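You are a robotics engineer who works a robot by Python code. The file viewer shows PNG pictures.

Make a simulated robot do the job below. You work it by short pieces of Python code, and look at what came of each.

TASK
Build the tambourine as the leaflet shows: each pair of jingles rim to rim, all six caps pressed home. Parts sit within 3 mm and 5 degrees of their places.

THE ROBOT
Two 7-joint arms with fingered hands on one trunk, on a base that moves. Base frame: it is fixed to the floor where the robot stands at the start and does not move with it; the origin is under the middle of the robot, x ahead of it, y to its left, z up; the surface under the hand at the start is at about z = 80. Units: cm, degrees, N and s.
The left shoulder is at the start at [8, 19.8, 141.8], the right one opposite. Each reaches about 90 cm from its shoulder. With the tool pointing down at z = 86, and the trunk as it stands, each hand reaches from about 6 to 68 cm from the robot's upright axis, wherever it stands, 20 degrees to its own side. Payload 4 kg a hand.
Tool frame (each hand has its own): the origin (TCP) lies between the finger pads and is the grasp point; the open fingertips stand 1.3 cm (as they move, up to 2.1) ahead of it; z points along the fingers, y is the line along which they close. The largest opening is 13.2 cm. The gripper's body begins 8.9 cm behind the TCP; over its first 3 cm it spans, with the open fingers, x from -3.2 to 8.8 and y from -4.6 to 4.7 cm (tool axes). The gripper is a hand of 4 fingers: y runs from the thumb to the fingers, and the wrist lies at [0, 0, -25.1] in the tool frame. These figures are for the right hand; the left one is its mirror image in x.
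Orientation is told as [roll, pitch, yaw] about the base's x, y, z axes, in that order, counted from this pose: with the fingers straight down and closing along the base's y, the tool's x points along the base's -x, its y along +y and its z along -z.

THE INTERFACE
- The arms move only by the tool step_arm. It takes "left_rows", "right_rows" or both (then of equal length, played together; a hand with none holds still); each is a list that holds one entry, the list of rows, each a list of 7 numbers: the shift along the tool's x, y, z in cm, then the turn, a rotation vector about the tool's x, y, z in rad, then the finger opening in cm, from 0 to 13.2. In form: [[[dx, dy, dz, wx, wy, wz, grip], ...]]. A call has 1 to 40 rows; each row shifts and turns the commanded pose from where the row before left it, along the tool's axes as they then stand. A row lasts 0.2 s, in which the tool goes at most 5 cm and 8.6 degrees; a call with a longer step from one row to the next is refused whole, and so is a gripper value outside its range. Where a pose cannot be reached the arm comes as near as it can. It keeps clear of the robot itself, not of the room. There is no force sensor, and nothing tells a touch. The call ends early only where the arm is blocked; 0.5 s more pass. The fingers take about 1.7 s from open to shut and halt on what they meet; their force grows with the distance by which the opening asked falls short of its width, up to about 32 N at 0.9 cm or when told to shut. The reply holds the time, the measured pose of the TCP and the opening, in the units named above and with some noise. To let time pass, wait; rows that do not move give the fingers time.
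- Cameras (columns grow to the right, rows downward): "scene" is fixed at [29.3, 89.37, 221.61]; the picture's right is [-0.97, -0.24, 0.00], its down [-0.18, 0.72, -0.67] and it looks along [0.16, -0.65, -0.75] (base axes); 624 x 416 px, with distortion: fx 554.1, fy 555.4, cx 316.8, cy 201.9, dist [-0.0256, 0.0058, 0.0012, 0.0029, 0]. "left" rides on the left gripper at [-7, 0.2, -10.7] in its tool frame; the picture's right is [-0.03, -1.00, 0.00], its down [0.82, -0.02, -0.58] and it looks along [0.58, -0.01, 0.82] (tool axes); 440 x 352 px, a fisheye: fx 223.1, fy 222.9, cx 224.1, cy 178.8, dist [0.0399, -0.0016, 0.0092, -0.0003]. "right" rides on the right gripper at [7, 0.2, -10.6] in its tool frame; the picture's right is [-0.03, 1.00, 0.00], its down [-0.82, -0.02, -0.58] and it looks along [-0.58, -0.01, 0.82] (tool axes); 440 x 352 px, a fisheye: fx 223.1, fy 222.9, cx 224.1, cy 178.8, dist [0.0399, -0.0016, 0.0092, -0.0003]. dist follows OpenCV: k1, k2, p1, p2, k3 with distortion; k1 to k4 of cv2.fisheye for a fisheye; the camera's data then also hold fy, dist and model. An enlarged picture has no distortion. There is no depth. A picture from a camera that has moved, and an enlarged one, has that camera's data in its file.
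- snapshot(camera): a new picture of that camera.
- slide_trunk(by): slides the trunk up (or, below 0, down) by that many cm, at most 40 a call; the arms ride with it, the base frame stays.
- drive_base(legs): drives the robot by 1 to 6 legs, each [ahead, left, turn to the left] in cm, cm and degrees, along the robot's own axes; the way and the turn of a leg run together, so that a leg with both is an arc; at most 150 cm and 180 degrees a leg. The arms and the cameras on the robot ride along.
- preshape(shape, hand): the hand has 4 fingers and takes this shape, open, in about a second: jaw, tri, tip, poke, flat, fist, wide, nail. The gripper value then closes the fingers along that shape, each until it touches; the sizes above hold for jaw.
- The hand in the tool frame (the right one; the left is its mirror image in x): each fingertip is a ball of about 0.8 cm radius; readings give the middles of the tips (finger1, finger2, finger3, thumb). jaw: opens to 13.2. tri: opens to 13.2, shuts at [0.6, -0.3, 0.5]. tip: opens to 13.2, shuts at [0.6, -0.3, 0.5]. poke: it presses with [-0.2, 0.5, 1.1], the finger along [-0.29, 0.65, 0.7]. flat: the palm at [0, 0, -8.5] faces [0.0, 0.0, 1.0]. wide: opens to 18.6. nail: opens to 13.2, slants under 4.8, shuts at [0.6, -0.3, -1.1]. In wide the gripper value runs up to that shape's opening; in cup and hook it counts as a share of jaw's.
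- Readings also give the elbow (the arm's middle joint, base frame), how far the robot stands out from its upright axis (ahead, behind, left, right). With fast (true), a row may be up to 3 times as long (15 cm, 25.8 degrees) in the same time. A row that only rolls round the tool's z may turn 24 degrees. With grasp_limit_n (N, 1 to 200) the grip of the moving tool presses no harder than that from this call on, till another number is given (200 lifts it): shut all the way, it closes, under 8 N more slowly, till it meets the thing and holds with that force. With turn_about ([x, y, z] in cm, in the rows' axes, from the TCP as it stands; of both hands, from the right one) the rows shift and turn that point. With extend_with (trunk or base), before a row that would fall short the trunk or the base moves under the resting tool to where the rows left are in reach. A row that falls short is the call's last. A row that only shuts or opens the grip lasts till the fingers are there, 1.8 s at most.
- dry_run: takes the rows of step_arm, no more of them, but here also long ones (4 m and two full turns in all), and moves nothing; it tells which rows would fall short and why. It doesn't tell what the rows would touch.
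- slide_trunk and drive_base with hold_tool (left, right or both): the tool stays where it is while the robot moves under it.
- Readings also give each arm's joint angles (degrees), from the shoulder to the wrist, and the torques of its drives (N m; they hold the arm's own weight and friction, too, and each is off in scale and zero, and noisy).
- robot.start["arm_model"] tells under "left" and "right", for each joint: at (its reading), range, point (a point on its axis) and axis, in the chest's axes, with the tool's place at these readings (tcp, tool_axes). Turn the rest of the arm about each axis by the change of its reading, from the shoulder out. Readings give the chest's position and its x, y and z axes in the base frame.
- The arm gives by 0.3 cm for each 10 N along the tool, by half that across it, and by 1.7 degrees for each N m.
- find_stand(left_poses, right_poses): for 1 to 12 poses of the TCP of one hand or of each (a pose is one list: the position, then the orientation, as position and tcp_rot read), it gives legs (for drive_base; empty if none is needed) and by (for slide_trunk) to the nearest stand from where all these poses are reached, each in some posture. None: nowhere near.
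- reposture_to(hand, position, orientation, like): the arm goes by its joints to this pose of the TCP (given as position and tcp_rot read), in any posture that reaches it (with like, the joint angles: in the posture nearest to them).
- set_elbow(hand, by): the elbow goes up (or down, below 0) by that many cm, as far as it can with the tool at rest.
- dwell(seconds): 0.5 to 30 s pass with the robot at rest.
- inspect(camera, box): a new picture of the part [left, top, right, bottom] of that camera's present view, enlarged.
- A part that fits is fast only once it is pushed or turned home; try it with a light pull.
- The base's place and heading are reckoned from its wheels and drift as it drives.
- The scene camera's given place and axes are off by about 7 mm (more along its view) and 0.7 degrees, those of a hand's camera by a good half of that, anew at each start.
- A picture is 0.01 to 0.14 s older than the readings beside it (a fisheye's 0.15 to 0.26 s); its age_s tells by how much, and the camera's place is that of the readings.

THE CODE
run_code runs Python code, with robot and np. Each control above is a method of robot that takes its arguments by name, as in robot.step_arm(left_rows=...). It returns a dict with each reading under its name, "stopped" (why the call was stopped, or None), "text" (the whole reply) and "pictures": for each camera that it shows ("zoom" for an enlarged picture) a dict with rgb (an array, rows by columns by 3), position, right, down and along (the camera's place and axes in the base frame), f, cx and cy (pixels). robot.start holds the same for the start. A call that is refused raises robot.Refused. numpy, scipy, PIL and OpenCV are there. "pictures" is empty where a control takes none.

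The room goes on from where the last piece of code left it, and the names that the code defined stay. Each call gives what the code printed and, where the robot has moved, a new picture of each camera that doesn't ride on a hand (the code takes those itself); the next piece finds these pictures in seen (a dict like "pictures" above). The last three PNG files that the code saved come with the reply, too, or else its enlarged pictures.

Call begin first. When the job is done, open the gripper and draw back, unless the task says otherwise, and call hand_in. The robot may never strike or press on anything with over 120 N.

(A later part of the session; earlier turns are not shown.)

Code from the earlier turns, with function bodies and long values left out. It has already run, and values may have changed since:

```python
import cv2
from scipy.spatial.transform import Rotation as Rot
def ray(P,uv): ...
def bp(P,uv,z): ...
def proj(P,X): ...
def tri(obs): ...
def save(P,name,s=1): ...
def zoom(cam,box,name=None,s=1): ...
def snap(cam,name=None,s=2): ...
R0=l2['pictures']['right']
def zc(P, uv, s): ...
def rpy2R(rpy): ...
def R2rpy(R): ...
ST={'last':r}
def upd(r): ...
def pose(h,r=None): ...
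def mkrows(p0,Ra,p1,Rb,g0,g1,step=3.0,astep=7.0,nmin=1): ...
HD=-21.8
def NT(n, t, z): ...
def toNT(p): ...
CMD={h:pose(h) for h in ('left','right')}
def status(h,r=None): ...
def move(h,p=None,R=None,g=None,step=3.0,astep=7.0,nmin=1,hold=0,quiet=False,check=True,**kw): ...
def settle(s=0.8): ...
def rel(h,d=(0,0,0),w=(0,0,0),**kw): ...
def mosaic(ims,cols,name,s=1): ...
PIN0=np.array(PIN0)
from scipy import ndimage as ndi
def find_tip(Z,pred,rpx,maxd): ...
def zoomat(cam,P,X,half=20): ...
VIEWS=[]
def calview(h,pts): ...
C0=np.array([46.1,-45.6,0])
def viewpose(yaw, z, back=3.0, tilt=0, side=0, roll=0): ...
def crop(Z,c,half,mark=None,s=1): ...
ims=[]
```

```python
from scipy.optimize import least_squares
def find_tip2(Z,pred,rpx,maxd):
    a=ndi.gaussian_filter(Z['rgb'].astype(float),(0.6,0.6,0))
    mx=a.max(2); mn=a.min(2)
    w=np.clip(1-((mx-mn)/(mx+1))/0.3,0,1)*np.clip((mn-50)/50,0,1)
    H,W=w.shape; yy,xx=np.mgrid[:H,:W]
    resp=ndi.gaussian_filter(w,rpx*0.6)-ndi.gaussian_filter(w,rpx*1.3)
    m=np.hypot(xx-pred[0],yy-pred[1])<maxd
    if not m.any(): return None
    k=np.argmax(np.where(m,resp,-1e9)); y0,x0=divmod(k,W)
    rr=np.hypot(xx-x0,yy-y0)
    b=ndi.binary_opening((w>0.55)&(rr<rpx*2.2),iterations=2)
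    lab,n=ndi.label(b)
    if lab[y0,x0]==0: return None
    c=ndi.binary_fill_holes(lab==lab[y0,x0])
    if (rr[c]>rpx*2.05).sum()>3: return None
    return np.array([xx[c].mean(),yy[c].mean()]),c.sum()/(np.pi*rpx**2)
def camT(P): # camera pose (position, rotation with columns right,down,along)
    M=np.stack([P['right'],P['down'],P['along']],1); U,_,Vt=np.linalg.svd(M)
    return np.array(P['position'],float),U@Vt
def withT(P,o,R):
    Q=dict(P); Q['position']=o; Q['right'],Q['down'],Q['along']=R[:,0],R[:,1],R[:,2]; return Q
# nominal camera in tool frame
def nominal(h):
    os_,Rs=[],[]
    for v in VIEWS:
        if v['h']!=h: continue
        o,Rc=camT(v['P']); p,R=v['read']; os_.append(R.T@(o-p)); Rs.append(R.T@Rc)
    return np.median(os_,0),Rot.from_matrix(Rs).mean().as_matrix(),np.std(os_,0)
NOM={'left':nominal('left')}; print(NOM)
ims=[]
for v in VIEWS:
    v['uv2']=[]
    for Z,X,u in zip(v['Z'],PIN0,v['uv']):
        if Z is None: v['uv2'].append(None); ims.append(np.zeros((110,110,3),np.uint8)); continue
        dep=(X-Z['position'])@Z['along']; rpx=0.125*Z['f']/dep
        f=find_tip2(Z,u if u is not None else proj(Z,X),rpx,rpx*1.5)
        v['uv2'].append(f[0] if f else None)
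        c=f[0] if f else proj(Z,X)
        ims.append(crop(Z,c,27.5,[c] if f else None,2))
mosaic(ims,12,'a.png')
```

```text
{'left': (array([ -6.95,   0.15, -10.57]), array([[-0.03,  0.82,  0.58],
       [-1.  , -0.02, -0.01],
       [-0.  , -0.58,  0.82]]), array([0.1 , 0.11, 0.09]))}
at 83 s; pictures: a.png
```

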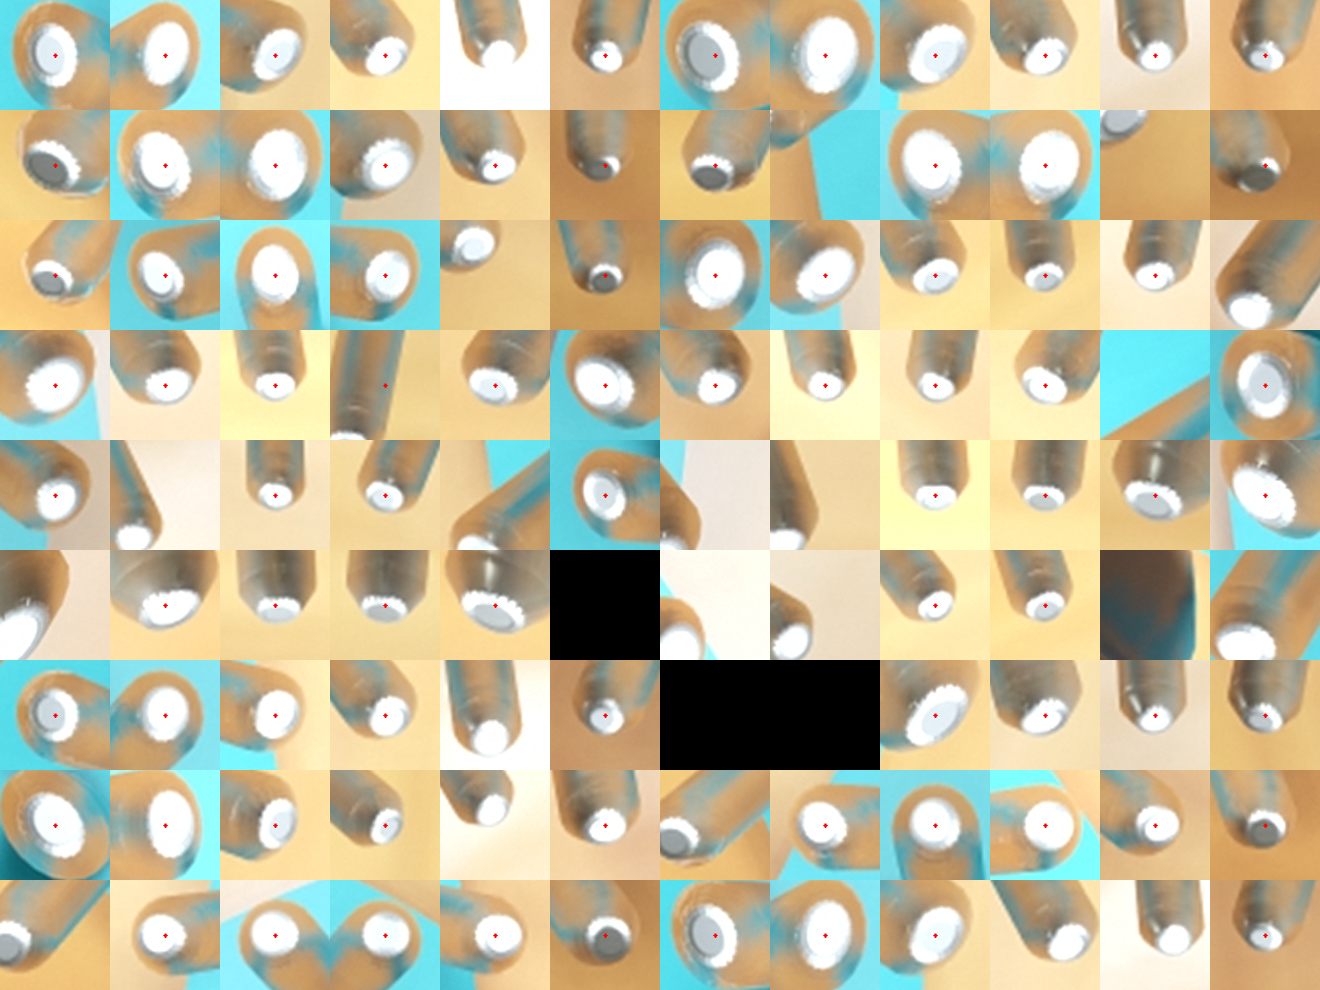

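```python
def nrm(Z,uv):  # normalised unit ray in camera axes
    o,Rc=camT(Z); d=ray(Z,uv)[0]; M=np.stack([Z['right'],Z['down'],Z['along']],1); c=np.linalg.solve(M,d); return c/np.linalg.norm(c)
OBS=[]
for i,v in enumerate(VIEWS):
    for k in range(6):
        u=v['uv2'][k] if v['uv2'][k] is not None else v['uv'][k]
        if u is not None and (i,k) not in [(6,3),(11,4),(12,4)]: OBS.append((i,k,nrm(v['Z'][k],u)))
oi=np.array([o[0] for o in OBS]); ok=np.array([o[1] for o in OBS]); od=np.array([o[2] for o in OBS])
NV=len(VIEWS)
oN=np.array([-7,0.18,-10.66]); RN=NOM['left'][1]
def tool_from_pic(P,oN,RN):
    o,Rc=camT(P); R=Rc@RN.T; return o-R@oN,R
rp=np.array([(v['read'][0]+tool_from_pic(v['P'],oN,RN)[0])/2 for v in VIEWS])
rR=np.array([Rot.from_matrix([v['read'][1],tool_from_pic(v['P'],oN,RN)[1]]).mean().as_matrix() for v in VIEWS])
cp=np.array([v['cmd'][0] for v in VIEWS]); cR=np.array([v['cmd'][1] for v in VIEWS])
print('read-cmd',(rp-cp).mean(0),(rp-cp).std(0),np.degrees(Rot.from_matrix(rR@cR.transpose(0,2,1)).as_rotvec()).mean(0),np.degrees(Rot.from_matrix(rR@cR.transpose(0,2,1)).as_rotvec()).std(0))
def ba(bp_,bR,sp,sa):
    def unpack(x):
        return oN+x[:3],RN@Rot.from_rotvec(x[3:6]).as_matrix(),x[6:24].reshape(6,3),x[24:].reshape(NV,6)
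    def res(x):
        oc,Rc,pins,d=unpack(x)
        p=bp_+d[:,:3]; R=Rot.from_rotvec(d[:,3:]).as_matrix()@bR
        o=p+R@oc; RR=R@Rc
        c=np.einsum('nji,nj->ni',RR[oi],pins[ok]-o[oi]); c/=np.linalg.norm(c,axis=1,keepdims=True)
        return np.r_[((c-od)/0.0007).ravel(),(d[:,:3]/sp).ravel(),(d[:,3:]/np.radians(sa)).ravel()]
    x0=np.r_[np.zeros(6),PIN0.ravel(),np.zeros(NV*6)]
    s=least_squares(res,x0,loss='soft_l1',x_scale='jac')
    e=res(s.x)[:3*len(OBS)].reshape(-1,3); print('ray rms mrad',np.sqrt((e**2).sum(1).mean())*0.7,'median',np.median(np.linalg.norm(e,axis=1))*0.7)
    oc,Rc,pins,d=unpack(s.x)
    cov=np.linalg.inv(s.jac.T@s.jac); print('cam',oc,np.degrees(s.x[3:6]),'sd',np.sqrt(np.diag(cov))[:3],np.degrees(np.sqrt(np.diag(cov))[3:6]))
    print(pins); print('dev std',d[:,:3].std(0),np.degrees(d[:,3:]).std(0))
    return oc,Rc,pins,d
np.set_printoptions(precision=3)
A=ba(rp,rR,0.05,0.14); B=ba(cp,cR,0.03,0.06)
print(np.c_[B[3][:,:3],np.degrees(B[3][:,3:])])
```

```text
read-cmd [ 0.05 -0.04 -0.11] [0.09 0.06 0.06] [ 0.02 -0.11 -0.01] [0.14 0.13 0.15]
ray rms mrad 0.5228726452829259 median 0.2826403587428887
cam [ -6.92   -0.04  -10.296] [ 0.228 -0.008  0.162] sd [0.075 0.034 0.081] [0.06  0.113 0.15 ]
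[[ 44.384 -36.619  84.179]
 [ 51.932 -38.352  84.18 ]
 [ 55.444 -45.249  84.201]
 [ 52.425 -52.367  84.214]
 [ 45.035 -54.662  84.203]
 [ 38.533 -50.455  84.204]]
dev std [0.049 0.025 0.032] [0.048 0.041 0.037]
ray rms mrad 0.6779982930932735 median 0.42217563870352137
cam [ -6.92   -0.065 -10.321] [ 0.253 -0.085  0.356] sd [0.055 0.029 0.063] [0.051 0.089 0.114]
[[ 44.353 -36.551  84.271]
 [ 51.914 -38.315  84.263]
 [ 55.409 -45.24   84.281]
 [ 52.359 -52.369  84.289]
 [ 44.939 -54.644  84.29 ]
 [ 38.434 -50.399  84.301]]
dev std [0.074 0.044 0.038] [0.028 0.049 0.121]
[[-0.069 -0.042  0.016 -0.016  0.019 -0.156]
 [-0.168 -0.104  0.088 -0.044  0.035 -0.155]
 [ 0.006  0.015 -0.053  0.04  -0.014  0.141]
 [-0.005  0.019 -0.024  0.005 -0.007 -0.078]
 [ 0.163  0.001  0.028 -0.01  -0.039 -0.006]
 [ 0.056  0.098  0.075  0.023 -0.166 -0.366]
 [ 0.004 -0.013  0.002  0.008  0.012 -0.044]
 [ 0.102 -0.036 -0.006 -0.003 -0.012  0.044]
 [-0.03   0.013 -0.017  0.008  0.036  0.002]
 [ 0.004  0.015  0.011 -0.03   0.048  0.062]
 [-0.015  0.064 -0.049 -0.004 -0.002  0.149]
 [-0.007  0.008  0.057 -0.015 -0.061 -0.004]
 [ 0.019 -0.014  0.018 -0.05  -0.01  -0.008]
 [-0.118 -0.011 -0.002 -0.021  0.064  0.031]
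 [ 0.007 -0.033 -0.031  0.002 -0.009  0.098]
 [-0.094  0.004 -0.025  0.026  0.034 -0.031]
 [ 0.041 -0.02   0.007  0.012 -0.016  0.116]
 [ 0.019  0.059 -0.025  0.068 -0.019 -0.035]]
at 83 s; pictures: none, as the robot has not moved
```

```python
r1=np.array([v['read'][0] for v in VIEWS]); r2=np.array([tool_from_pic(v['P'],oN,RN)[0] for v in VIEWS])
print((r1-cp).mean(0),(r1-cp).std(0),(r2-cp).mean(0),(r2-cp).std(0))
print(np.c_[r1-cp,r2-cp])
def ba(bp_,bR,sp,sa,w=None):
    def unpack(x):
        return oN+x[:3],RN@Rot.from_rotvec(x[3:6]).as_matrix(),x[6:24].reshape(6,3),x[24:].reshape(NV,6)
    W=np.ones(len(OBS))
    def res(x):
        oc,Rc,pins,d=unpack(x)
        p=bp_+d[:,:3]; R=Rot.from_rotvec(d[:,3:]).as_matrix()@bR
        o=p+R@oc; RR=R@Rc
        c=np.einsum('nji,nj->ni',RR[oi],pins[ok]-o[oi]); c/=np.linalg.norm(c,axis=1,keepdims=True)
        return np.r_[((c-od)*W[:,None]/0.0004).ravel(),(d[:,:3]/sp).ravel(),(d[:,3:]/np.radians(sa)).ravel()]
    x=np.r_[np.zeros(6),PIN0.ravel(),np.zeros(NV*6)]
    for it in range(5):
        s=least_squares(res,x,method='lm'); x=s.x
        e=np.linalg.norm(res(x)[:3*len(OBS)].reshape(-1,3),axis=1)/W
        W=1/np.sqrt(1+(e/1.5)**2)
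    print('ray rms mrad',np.sqrt((e**2).mean())*0.4,'median',np.median(e)*0.4)
    oc,Rc,pins,d=unpack(s.x)
    cov=np.linalg.inv(s.jac.T@s.jac); print('cam',oc,np.degrees(s.x[3:6]),'sd',np.sqrt(np.diag(cov))[:3],np.degrees(np.sqrt(np.diag(cov))[3:6]))
    print(pins); print('dev std',d[:,:3].std(0),np.degrees(d[:,3:]).std(0))
    return oc,Rc,pins,d
A=ba(rp,rR,0.05,0.14); B=ba(cp,cR,0.05,0.1)
print(np.c_[B[3][:,:3],np.degrees(B[3][:,3:]),A[3][:,:3]+rp-cp])
```

```text
[-0.004 -0.006 -0.062] [0.094 0.068 0.074] [ 0.095 -0.078 -0.163] [0.114 0.059 0.072]
[[-0.191 -0.113  0.05  -0.014 -0.152 -0.217]
 [-0.173 -0.147  0.03   0.029 -0.199 -0.023]
 [ 0.032  0.062 -0.12   0.044 -0.172 -0.188]
 [-0.008 -0.029 -0.11   0.157 -0.125 -0.224]
 [ 0.08  -0.04   0.03   0.242 -0.066 -0.099]
 [ 0.108  0.122  0.     0.046  0.015 -0.01 ]
 [-0.033  0.037 -0.06   0.142 -0.125 -0.088]
 [ 0.158 -0.082 -0.17   0.371 -0.04  -0.165]
 [-0.03   0.03  -0.14   0.047  0.017 -0.214]
 [ 0.14   0.01  -0.09   0.237 -0.057 -0.157]
 [-0.037  0.053 -0.15   0.083  0.001 -0.14 ]
 [ 0.045  0.023 -0.1    0.009 -0.033 -0.099]
 [-0.064  0.015  0.03  -0.014 -0.078 -0.215]
 [-0.06  -0.09  -0.06  -0.043 -0.057 -0.25 ]
 [-0.041  0.022 -0.12   0.177 -0.087 -0.276]
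 [-0.069 -0.006 -0.02  -0.076 -0.083 -0.171]
 [ 0.096 -0.055 -0.15   0.064 -0.102 -0.184]
 [-0.021  0.072  0.04   0.208 -0.069 -0.206]]
ray rms mrad 0.5892412013004396 median 0.22041780749046513
cam [ -6.947  -0.043 -10.303] [0.203 0.003 0.15 ] sd [0.057 0.027 0.065] [0.047 0.091 0.123]
[[ 44.382 -36.603  84.162]
 [ 51.94  -38.337  84.164]
 [ 55.463 -45.243  84.182]
 [ 52.441 -52.374  84.197]
 [ 45.038 -54.672  84.18 ]
 [ 38.526 -50.46   84.191]]
dev std [0.047 0.028 0.034] [0.056 0.048 0.035]
ray rms mrad 0.6388288512018834 median 0.27083445060384986
cam [ -6.953  -0.052 -10.339] [ 0.215 -0.074  0.354] sd [0.057 0.024 0.064] [0.04  0.077 0.104]
[[ 44.345 -36.524  84.225]
 [ 51.93  -38.292  84.224]
 [ 55.44  -45.239  84.243]
 [ 52.382 -52.39   84.256]
 [ 44.939 -54.672  84.249]
 [ 38.415 -50.417  84.272]]
dev std [0.067 0.046 0.041] [0.063 0.095 0.128]
[[-0.054 -0.04   0.033 -0.068  0.083 -0.148 -0.01  -0.098 -0.078]
 [-0.15  -0.103  0.078 -0.062  0.097 -0.168 -0.116 -0.163 -0.018]
 [ 0.015  0.002 -0.064  0.069 -0.029  0.147  0.031 -0.042 -0.161]
 [-0.005  0.009 -0.035 -0.01  -0.031 -0.092  0.032 -0.023 -0.142]
 [ 0.145  0.     0.044 -0.054 -0.149  0.001  0.159 -0.025 -0.073]
 [ 0.055  0.098  0.074  0.087 -0.205 -0.347  0.094  0.036 -0.036]
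 [ 0.011 -0.013 -0.006  0.05   0.078 -0.039  0.096 -0.073 -0.108]
 [ 0.093 -0.044 -0.024  0.041 -0.041  0.095  0.183 -0.099 -0.145]
 [-0.025  0.022 -0.013 -0.001  0.065  0.018  0.029 -0.007 -0.149]
 [ 0.016  0.033  0.007 -0.084  0.13   0.074  0.103  0.001 -0.088]
 [-0.013  0.072 -0.059 -0.    -0.02   0.178  0.055  0.029 -0.147]
 [-0.025  0.023  0.057 -0.076 -0.159  0.005  0.028 -0.013 -0.063]
 [ 0.026 -0.005  0.012 -0.095 -0.016  0.009  0.044 -0.015 -0.124]
 [-0.099 -0.015 -0.01  -0.048  0.115  0.034 -0.037 -0.055 -0.138]
 [ 0.012 -0.038 -0.027  0.003 -0.025  0.156  0.046 -0.088 -0.15 ]
 [-0.081 -0.015 -0.043  0.075  0.091 -0.041 -0.047 -0.054 -0.156]
 [ 0.046 -0.04  -0.002  0.048 -0.041  0.137  0.065 -0.065 -0.117]
 [ 0.032  0.052 -0.022  0.102 -0.018 -0.033  0.065 -0.009 -0.127]]
at 83 s; pictures: none, as the robot has not moved
```

```python
HE={'left':((A[0]+B[0])/2,Rot.from_matrix([A[1],B[1]]).mean().as_matrix())}
PINS=B[2].copy(); PINS[:,2]=PINS[:,2].mean()+0*PINS[:,2]
def fitcirc(Q):
    Q=np.array(Q)[:,:2]; M=np.c_[2*Q,np.ones(len(Q))]; s=np.linalg.lstsq(M,(Q**2).sum(1),rcond=None)[0]; return s[:2],np.sqrt(s[2]+s[:2]@s[:2])
for Q in (A[2],B[2]):
    c,rad=fitcirc(Q); print(c,rad,np.hypot(*(Q[:,:2]-c).T),np.degrees(np.arctan2(*(Q[:,1::-1]-c[::-1]).T)))
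def camof(h,T=None):
    p,R=T or CMD[h]; return p+R@HE[h][0],R@HE[h][1]
def toolof(h,o,Rc):
    R=Rc@HE[h][1].T; return o-R@HE[h][0],R
FISH={k:R0[k] for k in ('f','fy','cx','cy','dist','model')}
def virt(h,T=None): return withT(FISH,*camof(h,T))
def zat(h,X,half=22,T=None):
    Z=zoomat(h,virt(h,T),X,half)
    return None if Z is None else withT(Z,*camof(h,T))
def pnp(h,pts,dirs,T=None,sp=0.1,sa=0.15,sr=0.0004,verbose=False):
    p0,R0_=T or CMD[h]; pts=np.array(pts); dirs=np.array(dirs); W=np.ones(len(pts))
    def res(x):
        o,Rc=camof(h,(p0+x[:3],Rot.from_rotvec(x[3:]).as_matrix()@R0_))
        c=(pts-o)@Rc; c/=np.linalg.norm(c,axis=1,keepdims=True)
        return np.r_[((c-dirs)*W[:,None]/sr).ravel(),x[:3]/sp,x[3:]/np.radians(sa)]
    x=np.zeros(6)
    for it in range(5):
        x=least_squares(res,x,method='lm').x
        e=np.linalg.norm(res(x)[:-6].reshape(-1,3),axis=1)/W; W=1/np.sqrt(1+(e/1.5)**2)
    if verbose: print('pnp res mrad',e*sr*1000)
    return (p0+x[:3],Rot.from_rotvec(x[3:]).as_matrix()@R0_),x
def tipobs(h,ks,T=None,srch=4):
    pts=[];dirs=[];ims=[];kk=[]
    for k in ks:
        X=PINS[k]; Z=zat(h,X,22,T)
        if Z is None: continue
        dep=(X-Z['position'])@Z['along']; rpx=0.12*Z['f']/dep; pr=proj(Z,X)
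        f=find_tip(Z,pr,rpx,rpx*srch)
        if f is None: continue
        f2=find_tip2(Z,f[0],rpx*1.04,rpx*1.5); u=f2[0] if f2 else f[0]
        pts.append(X);dirs.append(nrm(Z,u));ims.append(crop(Z,u,55,[u]));kk.append(k)
    return pts,dirs,ims,kk
prev=None
for d in [(0,0,0),(0.05,0,0),(0.05,0,0),(-0.05,0,0),(-0.05,0,0),(0,0.05,0),(0,0.05,0),(0,-0.1,0),(0,0,-1),(0,0,-1),(0,0,-0.3)]:
    rel('left',d,quiet=True); settle(0.8)
    pts,dirs,ims,kk=tipobs('left',range(6)); T,x=pnp('left',pts,dirs,sp=0.3,sa=0.3)
    print(d,'dev',x[:3],np.degrees(x[3:]),'step',None if prev is None else T[0]-prev,'read',pose('left')[0]-CMD['left'][0],ST['last']['chest position']); prev=T[0]
```

```text
[ 46.292 -45.574] 9.175948537190633 [9.172 9.181 9.177 9.168 9.183 9.174] [ 102.019   52.031    2.068  -47.875  -97.847 -147.825]
[ 46.23 -45.54] 9.214700449131527 [9.211 9.22  9.215 9.207 9.223 9.212] [ 101.807   51.818    1.874  -48.069  -98.048 -148.036]
(0, 0, 0) dev [ 0.026  0.082 -0.03 ] [-0.044 -0.13  -0.146] step None read [-0.021  0.072  0.04 ] [6.21, -17.04, 135.14]
(0.05, 0, 0) dev [0.001 0.013 0.012] [ 0.254 -0.126 -0.123] step [ 0.025 -0.069  0.042] read [-0.041  0.042  0.06 ] [6.21, -17.05, 135.14]
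(0.05, 0, 0) dev [-0.041  0.035 -0.   ] [ 0.079 -0.112 -0.146] step [ 0.008  0.022 -0.012] read [-0.091  0.042  0.06 ] [6.21, -17.04, 135.14]
(-0.05, 0, 0) dev [-0.007  0.03   0.018] [ 0.131 -0.187 -0.109] step [-0.016 -0.005  0.018] read [-0.041  0.042  0.06 ] [6.21, -17.05, 135.14]
(-0.05, 0, 0) dev [-0.042 -0.029  0.043] [ 0.278 -0.113 -0.128] step [-0.085 -0.059  0.026] read [0.049 0.012 0.   ] [6.21, -17.05, 135.14]
(0, 0.05, 0) dev [-0.026  0.023  0.044] [-0.017 -0.134 -0.137] step [0.017 0.102 0.   ] read [-0.031 -0.088 -0.01 ] [6.21, -17.04, 135.14]
(0, 0.05, 0) dev [-0.022  0.009 -0.014] [ 0.221 -0.127 -0.118] step [ 0.003  0.036 -0.058] read [-0.001  0.012 -0.05 ] [6.21, -17.04, 135.14]
(0, -0.1, 0) dev [0.042 0.04  0.025] [ 0.239 -0.114 -0.13 ] step [ 0.064 -0.069  0.039] read [ 0.079  0.122 -0.13 ] [6.21, -17.04, 135.14]
(0, 0, -1) dev [-0.049  0.011 -0.02 ] [ 0.311 -0.107 -0.138] step [-0.091 -0.028 -1.045] read [-0.001  0.112 -0.06 ] [6.21, -17.05, 135.14]
(0, 0, -1) dev [-0.088  0.004 -0.05 ] [ 0.205 -0.107 -0.139] step [-0.039 -0.007 -1.03 ] read [ 0.019  0.072 -0.13 ] [6.21, -17.05, 135.14]
(0, 0, -0.3) dev [-0.076  0.044 -0.064] [ 0.209 -0.102 -0.151] step [ 0.011  0.04  -0.313] read [-0.061  0.022  0.03 ] [6.21, -17.04, 135.14]
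at 98 s; pictures: scene, 369_zoom.png, 370_zoom.png, 371_zoom.png
```

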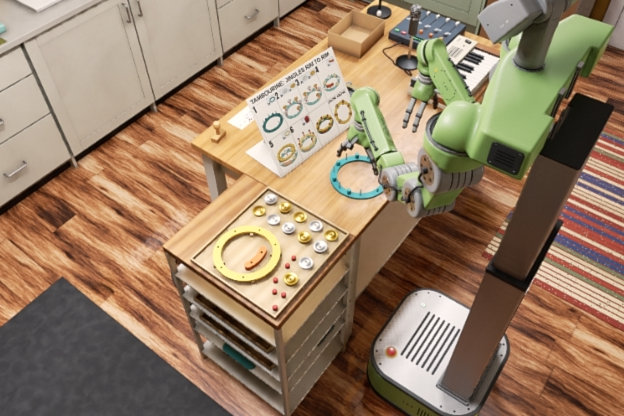

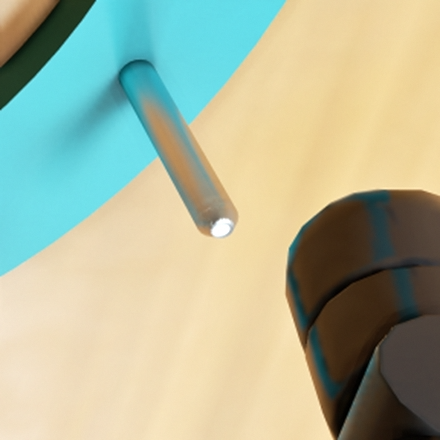

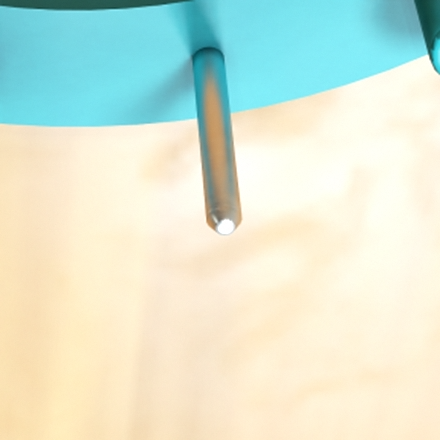

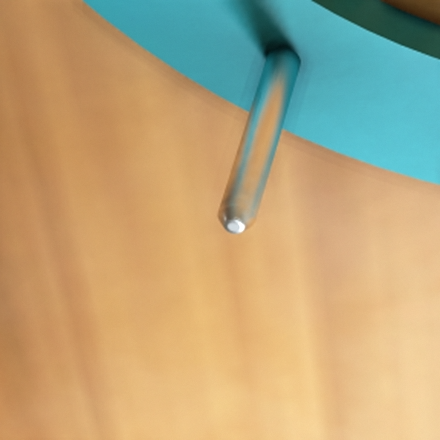

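```python
RC=np.array([46.24,-45.55]); RA=101.87
def ringpt(a,r=9.2,z=84.25): return np.array([RC[0]+r*np.cos(np.radians(a)),RC[1]+r*np.sin(np.radians(a)),z])
PINS=np.array([ringpt(RA-50*k) for k in range(6)])
def hsnap(h,name=None,s=2,T=None):
    P=snap(h,name,s); return withT(P,*camof(h,T))
TV=[]
rel('left',(0,0,4),quiet=True)
move('left',NT(62,5,91),HD+90); settle(1.0); P=hsnap('left'); TV.append(P)
move('left',NT(70,5,91),HD+90); settle(1.0); P=hsnap('left'); TV.append(P)
move('left',NT(60,22,91),HD+90); settle(1.0); P=hsnap('left'); TV.append(P)
move('left',NT(70,25,91),HD+90); settle(1.0); P=hsnap('left'); TV.append(P)
mosaic(TV,2,'a.png',1.6)
```

```text
left pos [ 59.42 -18.43  90.91] NT [61.997  5.171 90.91 ] rpy [-0.2, -0.1, 68.2] grip 13.21 err [ 0.062  0.16  -0.09 ] [ 0.019 -0.223 -0.   ] j [-1.8, -5.0, 46.0, 71.1, 121.3, 146.1, -56.8] stopped None t 101.2
left pos [ 66.9 -21.7  91.1] NT [70.158  4.941 91.1  ] rpy [0.3, -0.1, 68.3] grip 13.21 err [ 0.124 -0.113  0.1  ] [0.204 0.242 0.1  ] j [-1.7, 16.3, 33.2, 57.6, 128.5, 136.5, -49.7] stopped None t 103.3
left pos [63.86 -2.15 91.1 ] NT [60.015 21.929 91.1  ] rpy [-0.2, 0.1, 68.1] grip 13.21 err [-0.012 -0.072  0.1  ] [-0.167 -0.148 -0.1  ] j [21.2, -4.3, 48.3, 66.6, 124.0, 143.0, -77.3] stopped None t 106.1
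left pos [74.26 -3.   90.99] NT [69.976 25.037 90.99 ] rpy [0.0, 0.0, 68.1] grip 13.21 err [-0.008  0.043 -0.01 ] [ 0.   0.  -0.1] j [20.3, 24.7, 29.6, 48.5, 133.8, 128.8, -66.5] stopped None t 108.4
at 109 s; pictures: scene, a.png
```

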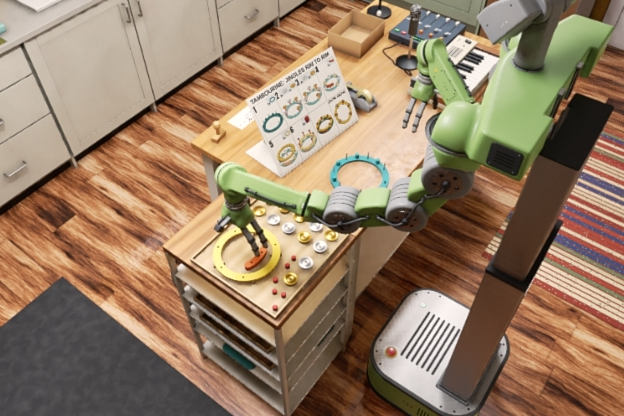

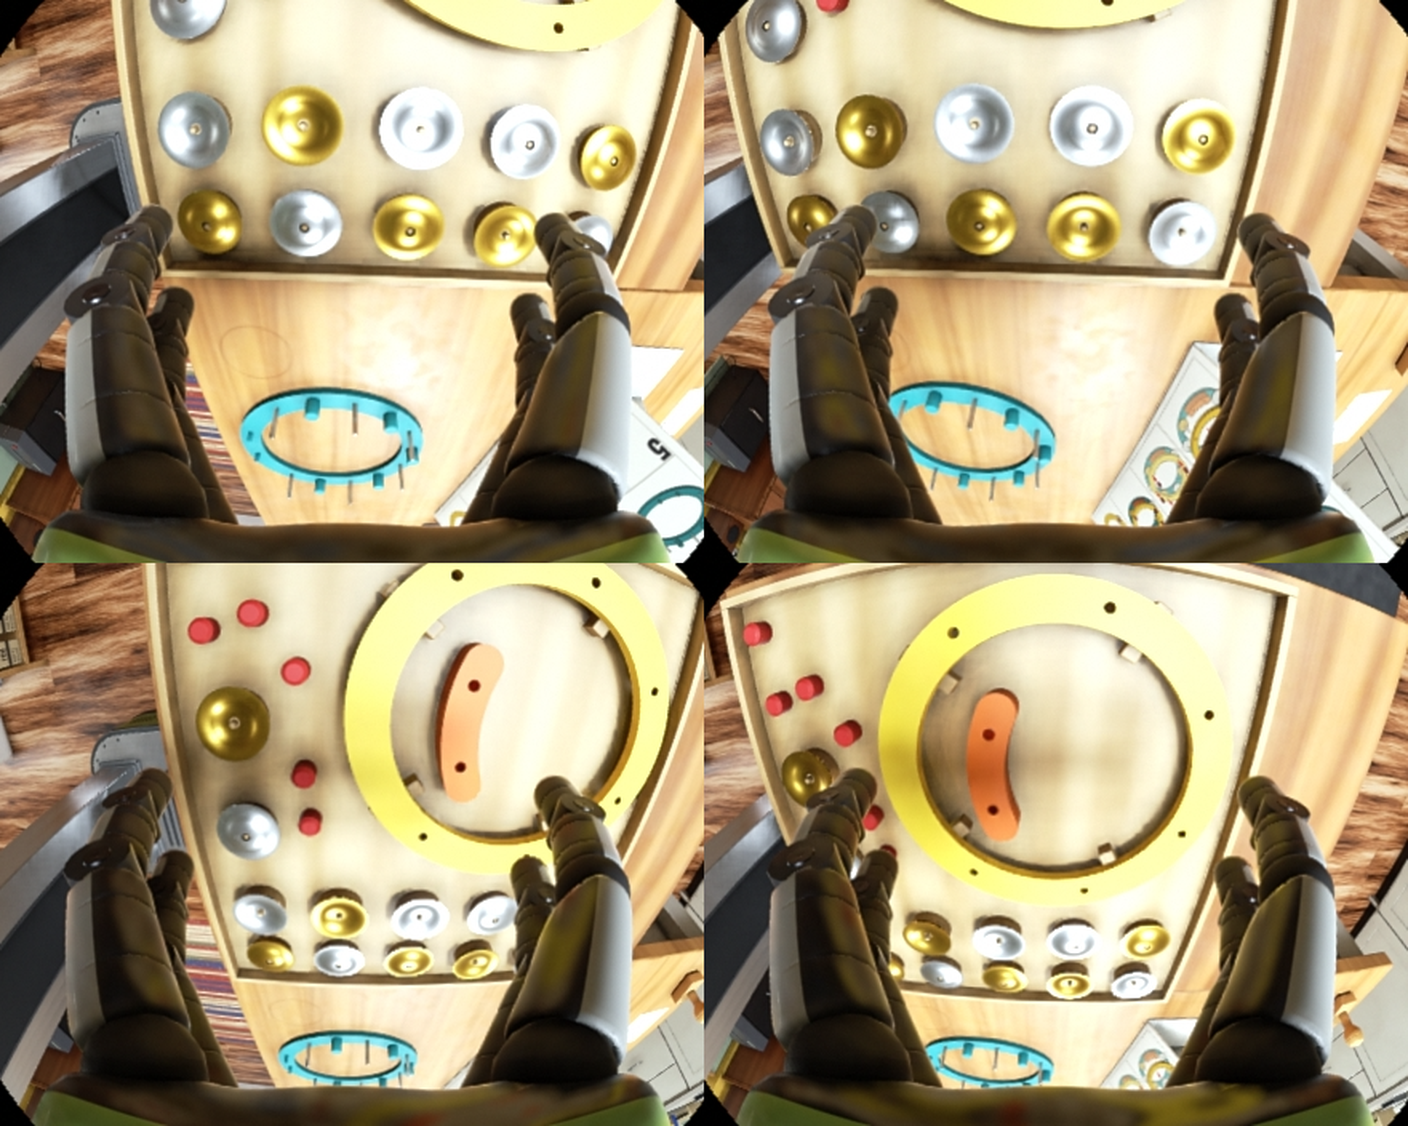

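```python
def mv(i,x,y): 
    return (TV[i],np.array([(x+0.5)/1.6-0.5-440*(i%2),(y+0.5)/1.6-0.5-352*(i//2)]))
F={
'Sh1':[mv(1,1182,232),mv(3,1131,984)],
'Gh1':[mv(0,505,234),mv(1,1084,227),mv(3,1069,984),mv(2,474,963)],
'Gd1':[mv(0,410,230),mv(1,980,226),mv(2,408,963)],
'Sd1':[mv(0,305,228),mv(1,885,226),mv(2,337,962)],
'Gd2':[mv(0,206,227),mv(2,268,958)],
'Gd3':[mv(0,615,161),mv(1,1202,139),mv(3,1147,942)],
'Sd2':[mv(0,530,145),mv(1,1092,129),mv(3,1075,943)],
'Sh2':[mv(0,420,129),mv(1,974,124),mv(2,419,916),mv(3,999,941)],
'Gh2':[mv(0,303,126),mv(1,872,131),mv(2,338,915),mv(3,926,936)],
'Sh3':[mv(0,196,129),mv(1,790,142),mv(2,260,913)],
'Sd3':[mv(1,766,27),mv(2,245,837)],
'Gh3':[mv(2,234,722),mv(3,809,775)],
'c1':[mv(2,203,629),mv(3,777,703)],'c2':[mv(2,251,611),mv(3,807,686)],'c3':[mv(2,294,670),mv(3,846,733)],'c4':[mv(2,302,776),mv(3,872,820)],
'h1':[mv(2,474,686),mv(3,989,735)],'h2':[mv(2,460,767),mv(3,993,810)],
'y1':[mv(2,457,575),mv(3,953,632)],'y2':[mv(2,596,583),mv(3,1110,607)],'y3':[mv(2,654,691),mv(3,1209,715)],'y4':[mv(2,618,800),mv(3,1182,834)],'y5':[mv(0,558,28),mv(1,1107,0),mv(3,1084,890)],'y6':[mv(2,423,836),mv(3,974,872)]}
FX={}
for k,o in F.items():
    X,e=tri(o); FX[k]=X; print(k,X,toNT(X),np.abs(e).max())
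FX['c5']=bp(TV[2],mv(2,309,824)[1],FX['c1'][2]); FX['c6']=bp(TV[3],mv(3,755,632)[1],FX['c1'][2]); print(toNT(FX['c5']),toNT(FX['c6']))
```

```text
Sh1 [ 72.888 -26.438  82.177] [77.485  2.791 82.177] 1.2
Gh1 [ 67.283 -24.279  81.97 ] [71.478  2.694 81.97 ] 0.9
Gd1 [ 61.48  -22.109  81.655] [65.285  2.531 81.655] 1.5
Sd1 [ 55.503 -19.677  81.6  ] [58.833  2.547 81.6  ] 1.8
Gd2 [ 49.374 -17.445  81.212] [52.313  2.321 81.212] 0.2
Gd3 [ 75.53  -21.357  81.813] [78.031  8.492 81.813] 2.2
Sd2 [ 69.745 -18.967  81.837] [71.772  8.541 81.837] 1.8
Sh2 [ 63.871 -16.353  81.772] [65.346  8.764 81.772] 1.2
Gh2 [ 57.974 -13.963  81.676] [58.983  8.771 81.676] 1.9
Sh3 [ 52.287 -11.586  81.656] [52.82   8.845 81.656] 1.2
Sd3 [55.063 -4.74  81.988] [52.829 16.233 81.988] 0.2
Gh3 [58.256  2.356 81.904] [53.131 24.008 81.904] 0.6
c1 [58.977  7.732 81.69 ] [51.786 29.262 81.69 ] 0.5
c2 [61.747  7.371 81.59 ] [54.49  29.965 81.59 ] 0.5
c3 [62.52   3.471 81.488] [56.667 26.639 81.488] 0.6
c4 [60.227 -2.612 81.166] [56.82  20.139 81.166] 0.9
h1 [71.223 -0.378 82.536] [66.179 26.33  82.536] 0.6
h2 [69.365 -4.716 82.486] [66.08  21.612 82.486] 0.5
y1 [71.896  5.376 82.769] [64.647 31.917 82.769] 0.3
y2 [79.417  3.626 82.758] [72.276 33.111 82.758] 0.2
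y3 [82.917 -3.23  82.71 ] [78.089 28.066 82.71 ] 0.6
y4 [ 79.87  -10.209  82.874] [77.878 20.454 82.874] 0.6
y5 [ 72.524 -12.863  82.532] [72.062 15.241 82.532] 1.2
y6 [66.069 -8.394 82.735] [64.403 16.967 82.735] 0.6
[57.152 17.104 81.69 ] [51.156 34.01  81.69 ]
at 109 s; pictures: none, as the robot has not moved
```

```python
J=FX['Sh3']
move('left',np.r_[J[:2],90],HD+90,g=13.2)
for g in (8,5,4,3,2):
    r=move('left',g=g,quiet=True); print(g,r['left_grip_width'],r['left_fingertips'])
move('left',np.r_[J[:2],87.5],g=5); settle()
P=hsnap('left','a.png'); Za=zat('left',J,45); save(Za,'b.png',2)
```

```text
left pos [ 52.23 -11.64  89.75] NT [52.787  8.773 89.75 ] rpy [-0.1, -0.1, 68.1] grip 13.21 err [-0.057 -0.054 -0.25 ] [ 0.056 -0.13  -0.1  ] j [4.0, -26.0, 52.3, 86.5, 119.9, 147.8, -64.0] stopped None t 111.6
8 7.78 [[-1.86, 4.65, 0.54], [1.75, 4.68, 0.49], [1.76, -4.75, 0.52], [-1.82, -4.84, 0.55]]
5 4.92 [[-1.82, 3.2, 0.52], [1.83, 3.18, 0.45], [1.83, -3.2, 0.46], [-1.8, -3.24, 0.48]]
4 3.95 [[-1.78, 2.72, 0.57], [1.82, 2.66, 0.53], [1.75, -2.68, 0.56], [-1.83, -2.69, 0.54]]
3 2.65 [[-1.86, 1.51, 0.39], [1.8, 1.67, 0.34], [1.8, -1.6, 0.38], [-1.76, -2.03, 0.4]]
2 1.88 [[-1.83, 1.72, 0.55], [1.78, 1.74, 0.59], [1.83, -1.83, 0.5], [-1.83, -1.84, 0.51]]
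left pos [ 52.37 -11.64  87.43] NT [52.917  8.826 87.43 ] rpy [0.0, -0.1, 68.1] grip 4.81 err [ 0.083 -0.054 -0.07 ] [ 0.093 -0.037 -0.1  ] j [4.1, -23.6, 46.2, 87.5, 124.4, 142.1, -59.5] stopped None t 118.6
at 119 s; pictures: scene, a.png, b.png
```

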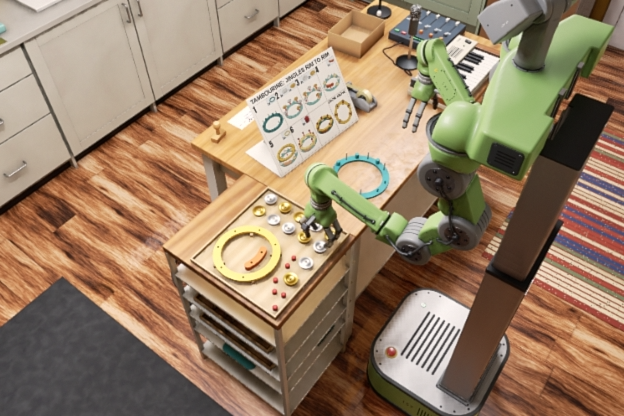

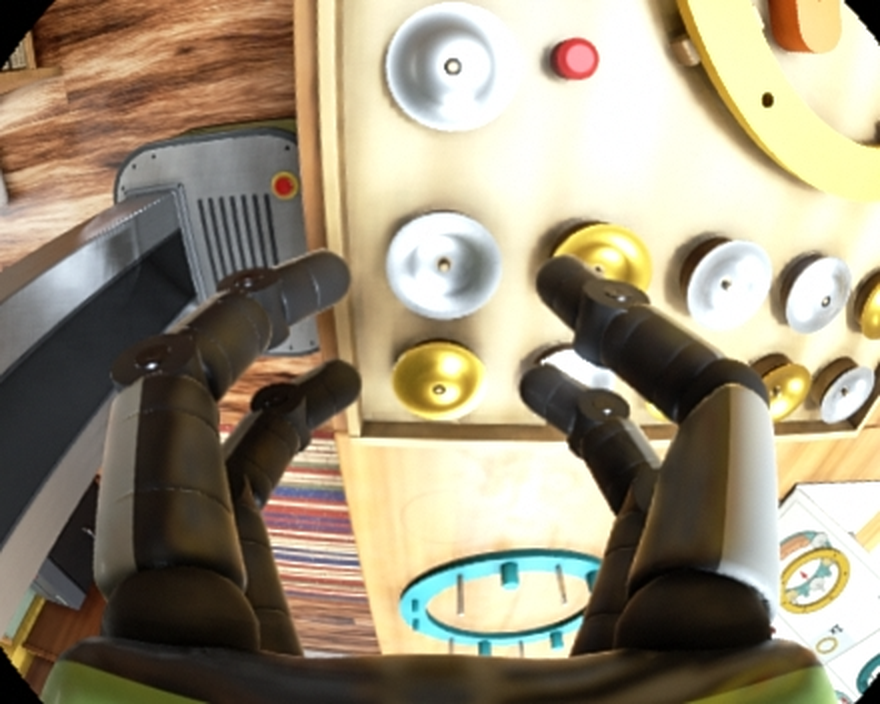

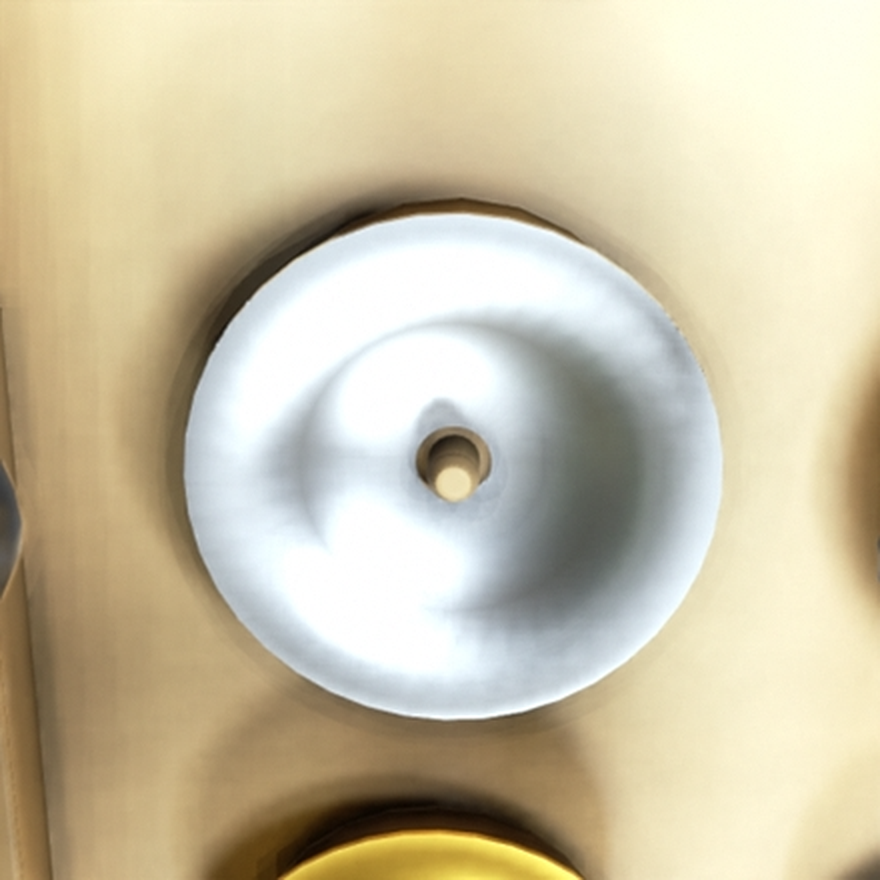

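```python
def basis(nv):
    nv=np.array(nv,float)/np.linalg.norm(nv); a=np.cross([0,1,0],nv) if abs(nv[1])<0.9 else np.cross(nv,[1,0,0]); a/=np.linalg.norm(a); return a,np.cross(nv,a)
def circ(c,r,nv=(0,0,1),n=120,ang=None):
    a,b=basis(nv); t=np.linspace(0,2*np.pi,n,endpoint=False) if ang is None else np.radians(ang)
    return np.array(c)+r*(np.cos(t)[:,None]*a+np.sin(t)[:,None]*b)
def feat(Z,kind):
    a=Z['rgb'].astype(np.float32); R_,G_,B_=a[...,0],a[...,1],a[...,2]; s=a.sum(2)+30
    if kind=='S': return (B_-R_)/s*300       # silver vs wood / tray
    if kind=='G': return (G_-B_)/s*300       # gold, yellow vs rest
    if kind=='T': return (G_+B_-2*R_)/s*150  # teal
    if kind=='R': return (R_-G_)/s*300       # red, orange
    if kind=='D': return -a.mean(2)          # dark inside
    return cv2.cvtColor(Z['rgb'],cv2.COLOR_RGB2LAB).astype(np.float32)*np.float32([0.6,1.5,1.5])
def edges(Z,pts,outs,w,kind,minstr=2.0):
    # pts: 3D points on the predicted edge; outs: 3D points just outside. returns px and strength
    u=proj(Z,pts); t=np.roll(u,-1,0)-np.roll(u,1,0); 
    o=proj(Z,outs)-u; 
    if len(u)>8:
        nn=np.c_[t[:,1],-t[:,0]]; nn/=np.linalg.norm(nn,axis=1,keepdims=True)+1e-9; o/=np.linalg.norm(o,axis=1,keepdims=True)
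        cs=(nn*o).sum(1); nn=np.where((np.abs(cs)>0.5)[:,None],nn*np.sign(cs)[:,None],o)
    s=np.arange(-w,w+0.01,0.25); Q=u[:,None]+s[None,:,None]*nn[:,None]
    Fm=feat(Z,kind); H,W=Fm.shape[:2]
    V=cv2.remap(cv2.GaussianBlur(Fm,(0,0),0.7),Q[...,0].astype(np.float32),Q[...,1].astype(np.float32),cv2.INTER_LINEAR,borderMode=cv2.BORDER_REPLICATE)
    G=ndi.gaussian_filter1d(V,3,axis=1,order=1)*4
    G=np.linalg.norm(G,axis=2) if G.ndim==3 else -G
    k=G.argmax(1); st=G.max(1); E=u+s[k][:,None]*nn
    good=(st>minstr)&(k>1)&(k<len(s)-2)&(E[:,0]>1)&(E[:,0]<W-2)&(E[:,1]>1)&(E[:,1]<H-2)
    return E[good],st[good],good
def circ_res(Z,E,c,r,nv):
    d=ray(Z,E); o=np.array(Z['position']); nv=np.array(nv,float); nv=nv/np.linalg.norm(nv)
    t=((c-o)@nv)/(d@nv); X=o+d*t[:,None]; return np.linalg.norm(X-c,axis=1)-r
def fitrim(Zs,c,r,kind,nv=(0,0,1),free='xyz',ws=(14,6,3),n=120,sc=0.01,ang=None,sn=None):
    if isinstance(Zs,dict): Zs=[Zs]
    c=np.array(c,float); nv=np.array(nv,float); nv0=nv.copy(); a0,b0=basis(nv0)
    x=np.r_[c,r,0,0]; idx=[i for i,k in enumerate('xyzrab') if k in free]
    def up(v):
        y=x.copy(); y[idx]=v; nn=nv0+y[4]*a0+y[5]*b0; return y[:3],y[3],nn/np.linalg.norm(nn)
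    v=x[idx]
    for w in ws:
        c,r,nv=up(v)
        Es=[edges(Z,circ(c,r,nv,n,ang),circ(c,r*1.02,nv,n,ang),w,kind)[0] for Z in Zs]
        def res(v):
            c,r,nv=up(v); e=np.concatenate([circ_res(Z,E,c,r,nv) for Z,E in zip(Zs,Es) if len(E)])
            return e
        for f in (sc*6,sc*2,sc): v=least_squares(res,v,loss='cauchy',f_scale=f).x
    c,r,nv=up(v); e=res(v)
    return dict(c=c,r=r,n=nv,E=Es,inl=float((np.abs(e)<2*sc).sum())/(len(circ(c,r,nv,n,ang))*len(Zs)),rms=float(np.median(np.abs(e))))
def draw(Z,curves=(),pts=(),s=2,col=(255,0,0)):
    a=cv2.resize(Z['rgb'],None,fx=s,fy=s,interpolation=cv2.INTER_CUBIC)
    for C in curves:
        u=(proj(Z,C)+0.5)*s-0.5
        for q in u: cv2.circle(a,(int(q[0]*16),int(q[1]*16)),14,col,-1,cv2.LINE_AA,4)
    for q in pts:
        q=(np.array(q)+0.5)*s-0.5; cv2.circle(a,(int(q[0]*16),int(q[1]*16)),14,(0,160,0),-1,cv2.LINE_AA,4)
    return a
JZ=[Za]
for d,yaw in [((0,0,0),HD+180),((0,0,0),HD+20)]:
    move('left',None,yaw,quiet=True); settle(); JZ.append(zat('left',J,45))
for d in [(4,0,0),(-8,0,0)]:
    rel('left',d,quiet=True); settle(); JZ.append(zat('left',J,45))
f=fitrim(JZ,J+[0,0,0.2],2.2,'S',free='xyzr',ws=(30,14,8,6),sc=0.03); print(f['c'],f['r'],f['inl'],f['rms'])
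ims=[]
for Z in JZ:
    g=fitrim(Z,f['c'],f['r'],'S'); print(g['c'],g['inl'],g['rms']); ims.append(draw(Z,[circ(g['c'],g['r'],n=60)],g['E'][0],1))
mosaic(ims,3,'a.png')
```

```text
[ 52.346 -11.564  82.021] 2.2418636144813036 0.6933333333333334 0.025157546884098103
[ 52.362 -11.605  82.007] 1.0 0.004232114435608336
[ 52.375 -11.567  81.949] 0.8166666666666667 0.003955652600673432
[ 52.108 -11.475  81.88 ] 1.0 0.003949211933901964
[ 52.337 -11.489  81.888] 0.975 0.006179318605890272
[ 52.342 -11.57   82.113] 1.0 0.0004862212415499556
at 133 s; pictures: scene, a.png
```

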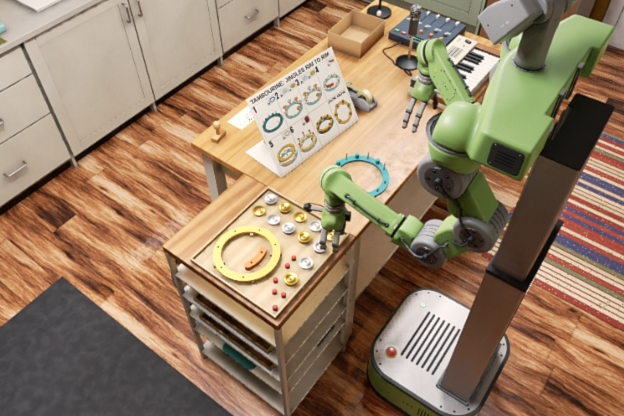

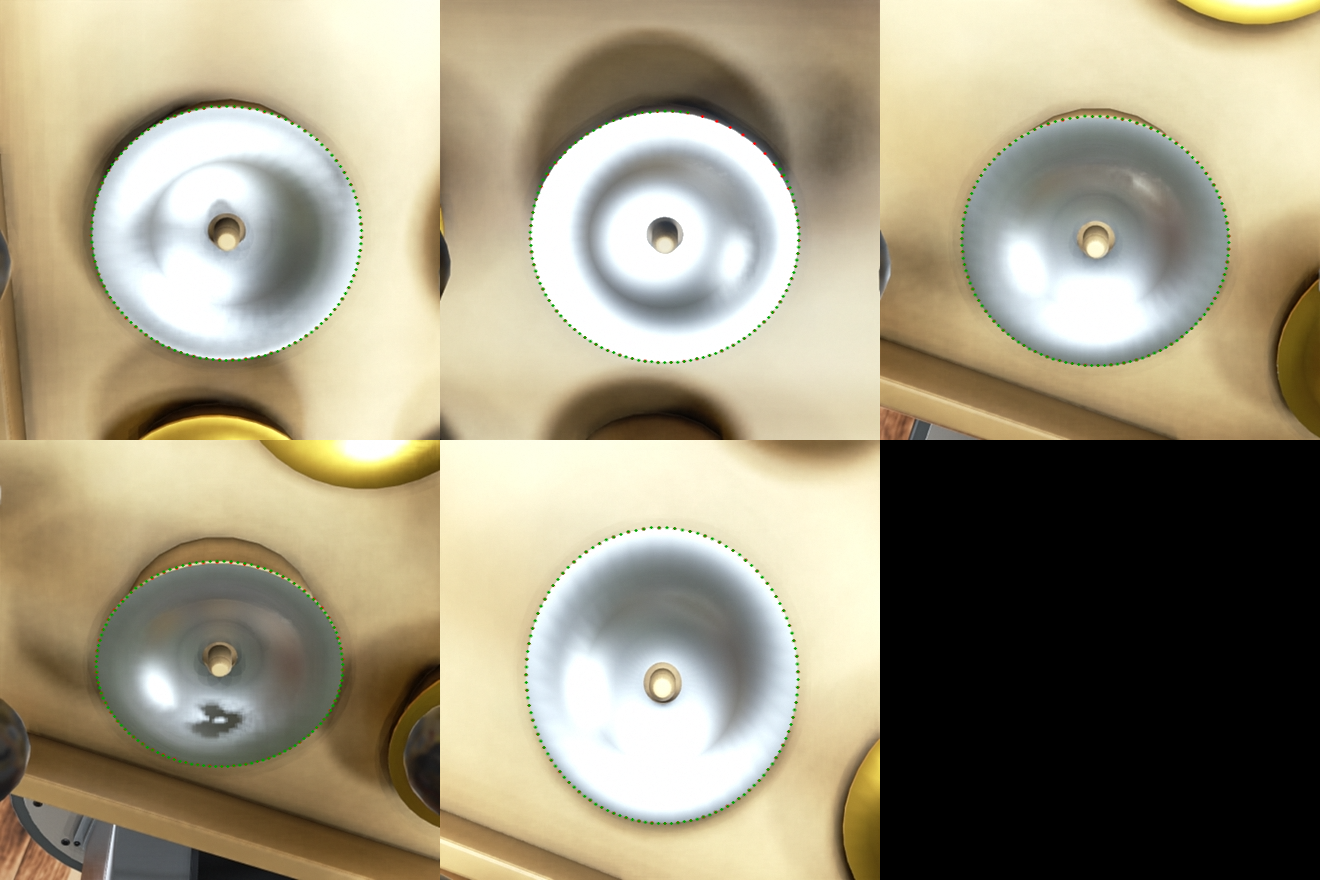

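```python
RJ=2.25
move('left',np.r_[52.33,-11.56,86],HD,g=4.6); settle()
P=hsnap('left')
p,R=CMD['left']; o=P['position']
tips=np.array(ST['last']['left_fingertips']); print(tips)
Z=zat('left',p+R@[0,0,0.5],85)
cur=[circ(p+R@t,0.8,(p+R@t-o),40) for t in tips]
save(draw(Z,cur,s=2),'a.png'); save(P,'b.png',2)
for k,o_ in {'corner_in':[mv(0,172,262),mv(2,243,969)],'corner2':[mv(1,1228,283),mv(3,1165,1000)]}.items():
    X,e=tri(o_); print(k,toNT(X),e)
```

```text
left pos [ 52.39 -11.54  86.05] NT [52.898  8.926 86.05 ] rpy [-0.1, 0.2, -22.1] grip 4.55 err [0.06 0.02 0.05] [-0.018  0.223 -0.3  ] j [4.4, -30.3, 58.4, 75.6, 132.5, 130.9, -142.1] stopped None t 133.7
[[-1.84  3.16  0.58]
 [ 1.83  3.05  0.49]
 [ 1.76 -3.06  0.44]
 [-1.79 -3.06  0.54]]
corner_in [49.002 -0.536 80.795] [array([ 1.3, -0.6]), array([-0.9,  0.5])]
corner2 [81.891 -1.06  81.916] [array([-1.1, -0.4]), array([0.7, 0.3])]
at 134 s; pictures: scene, a.png, b.png
```

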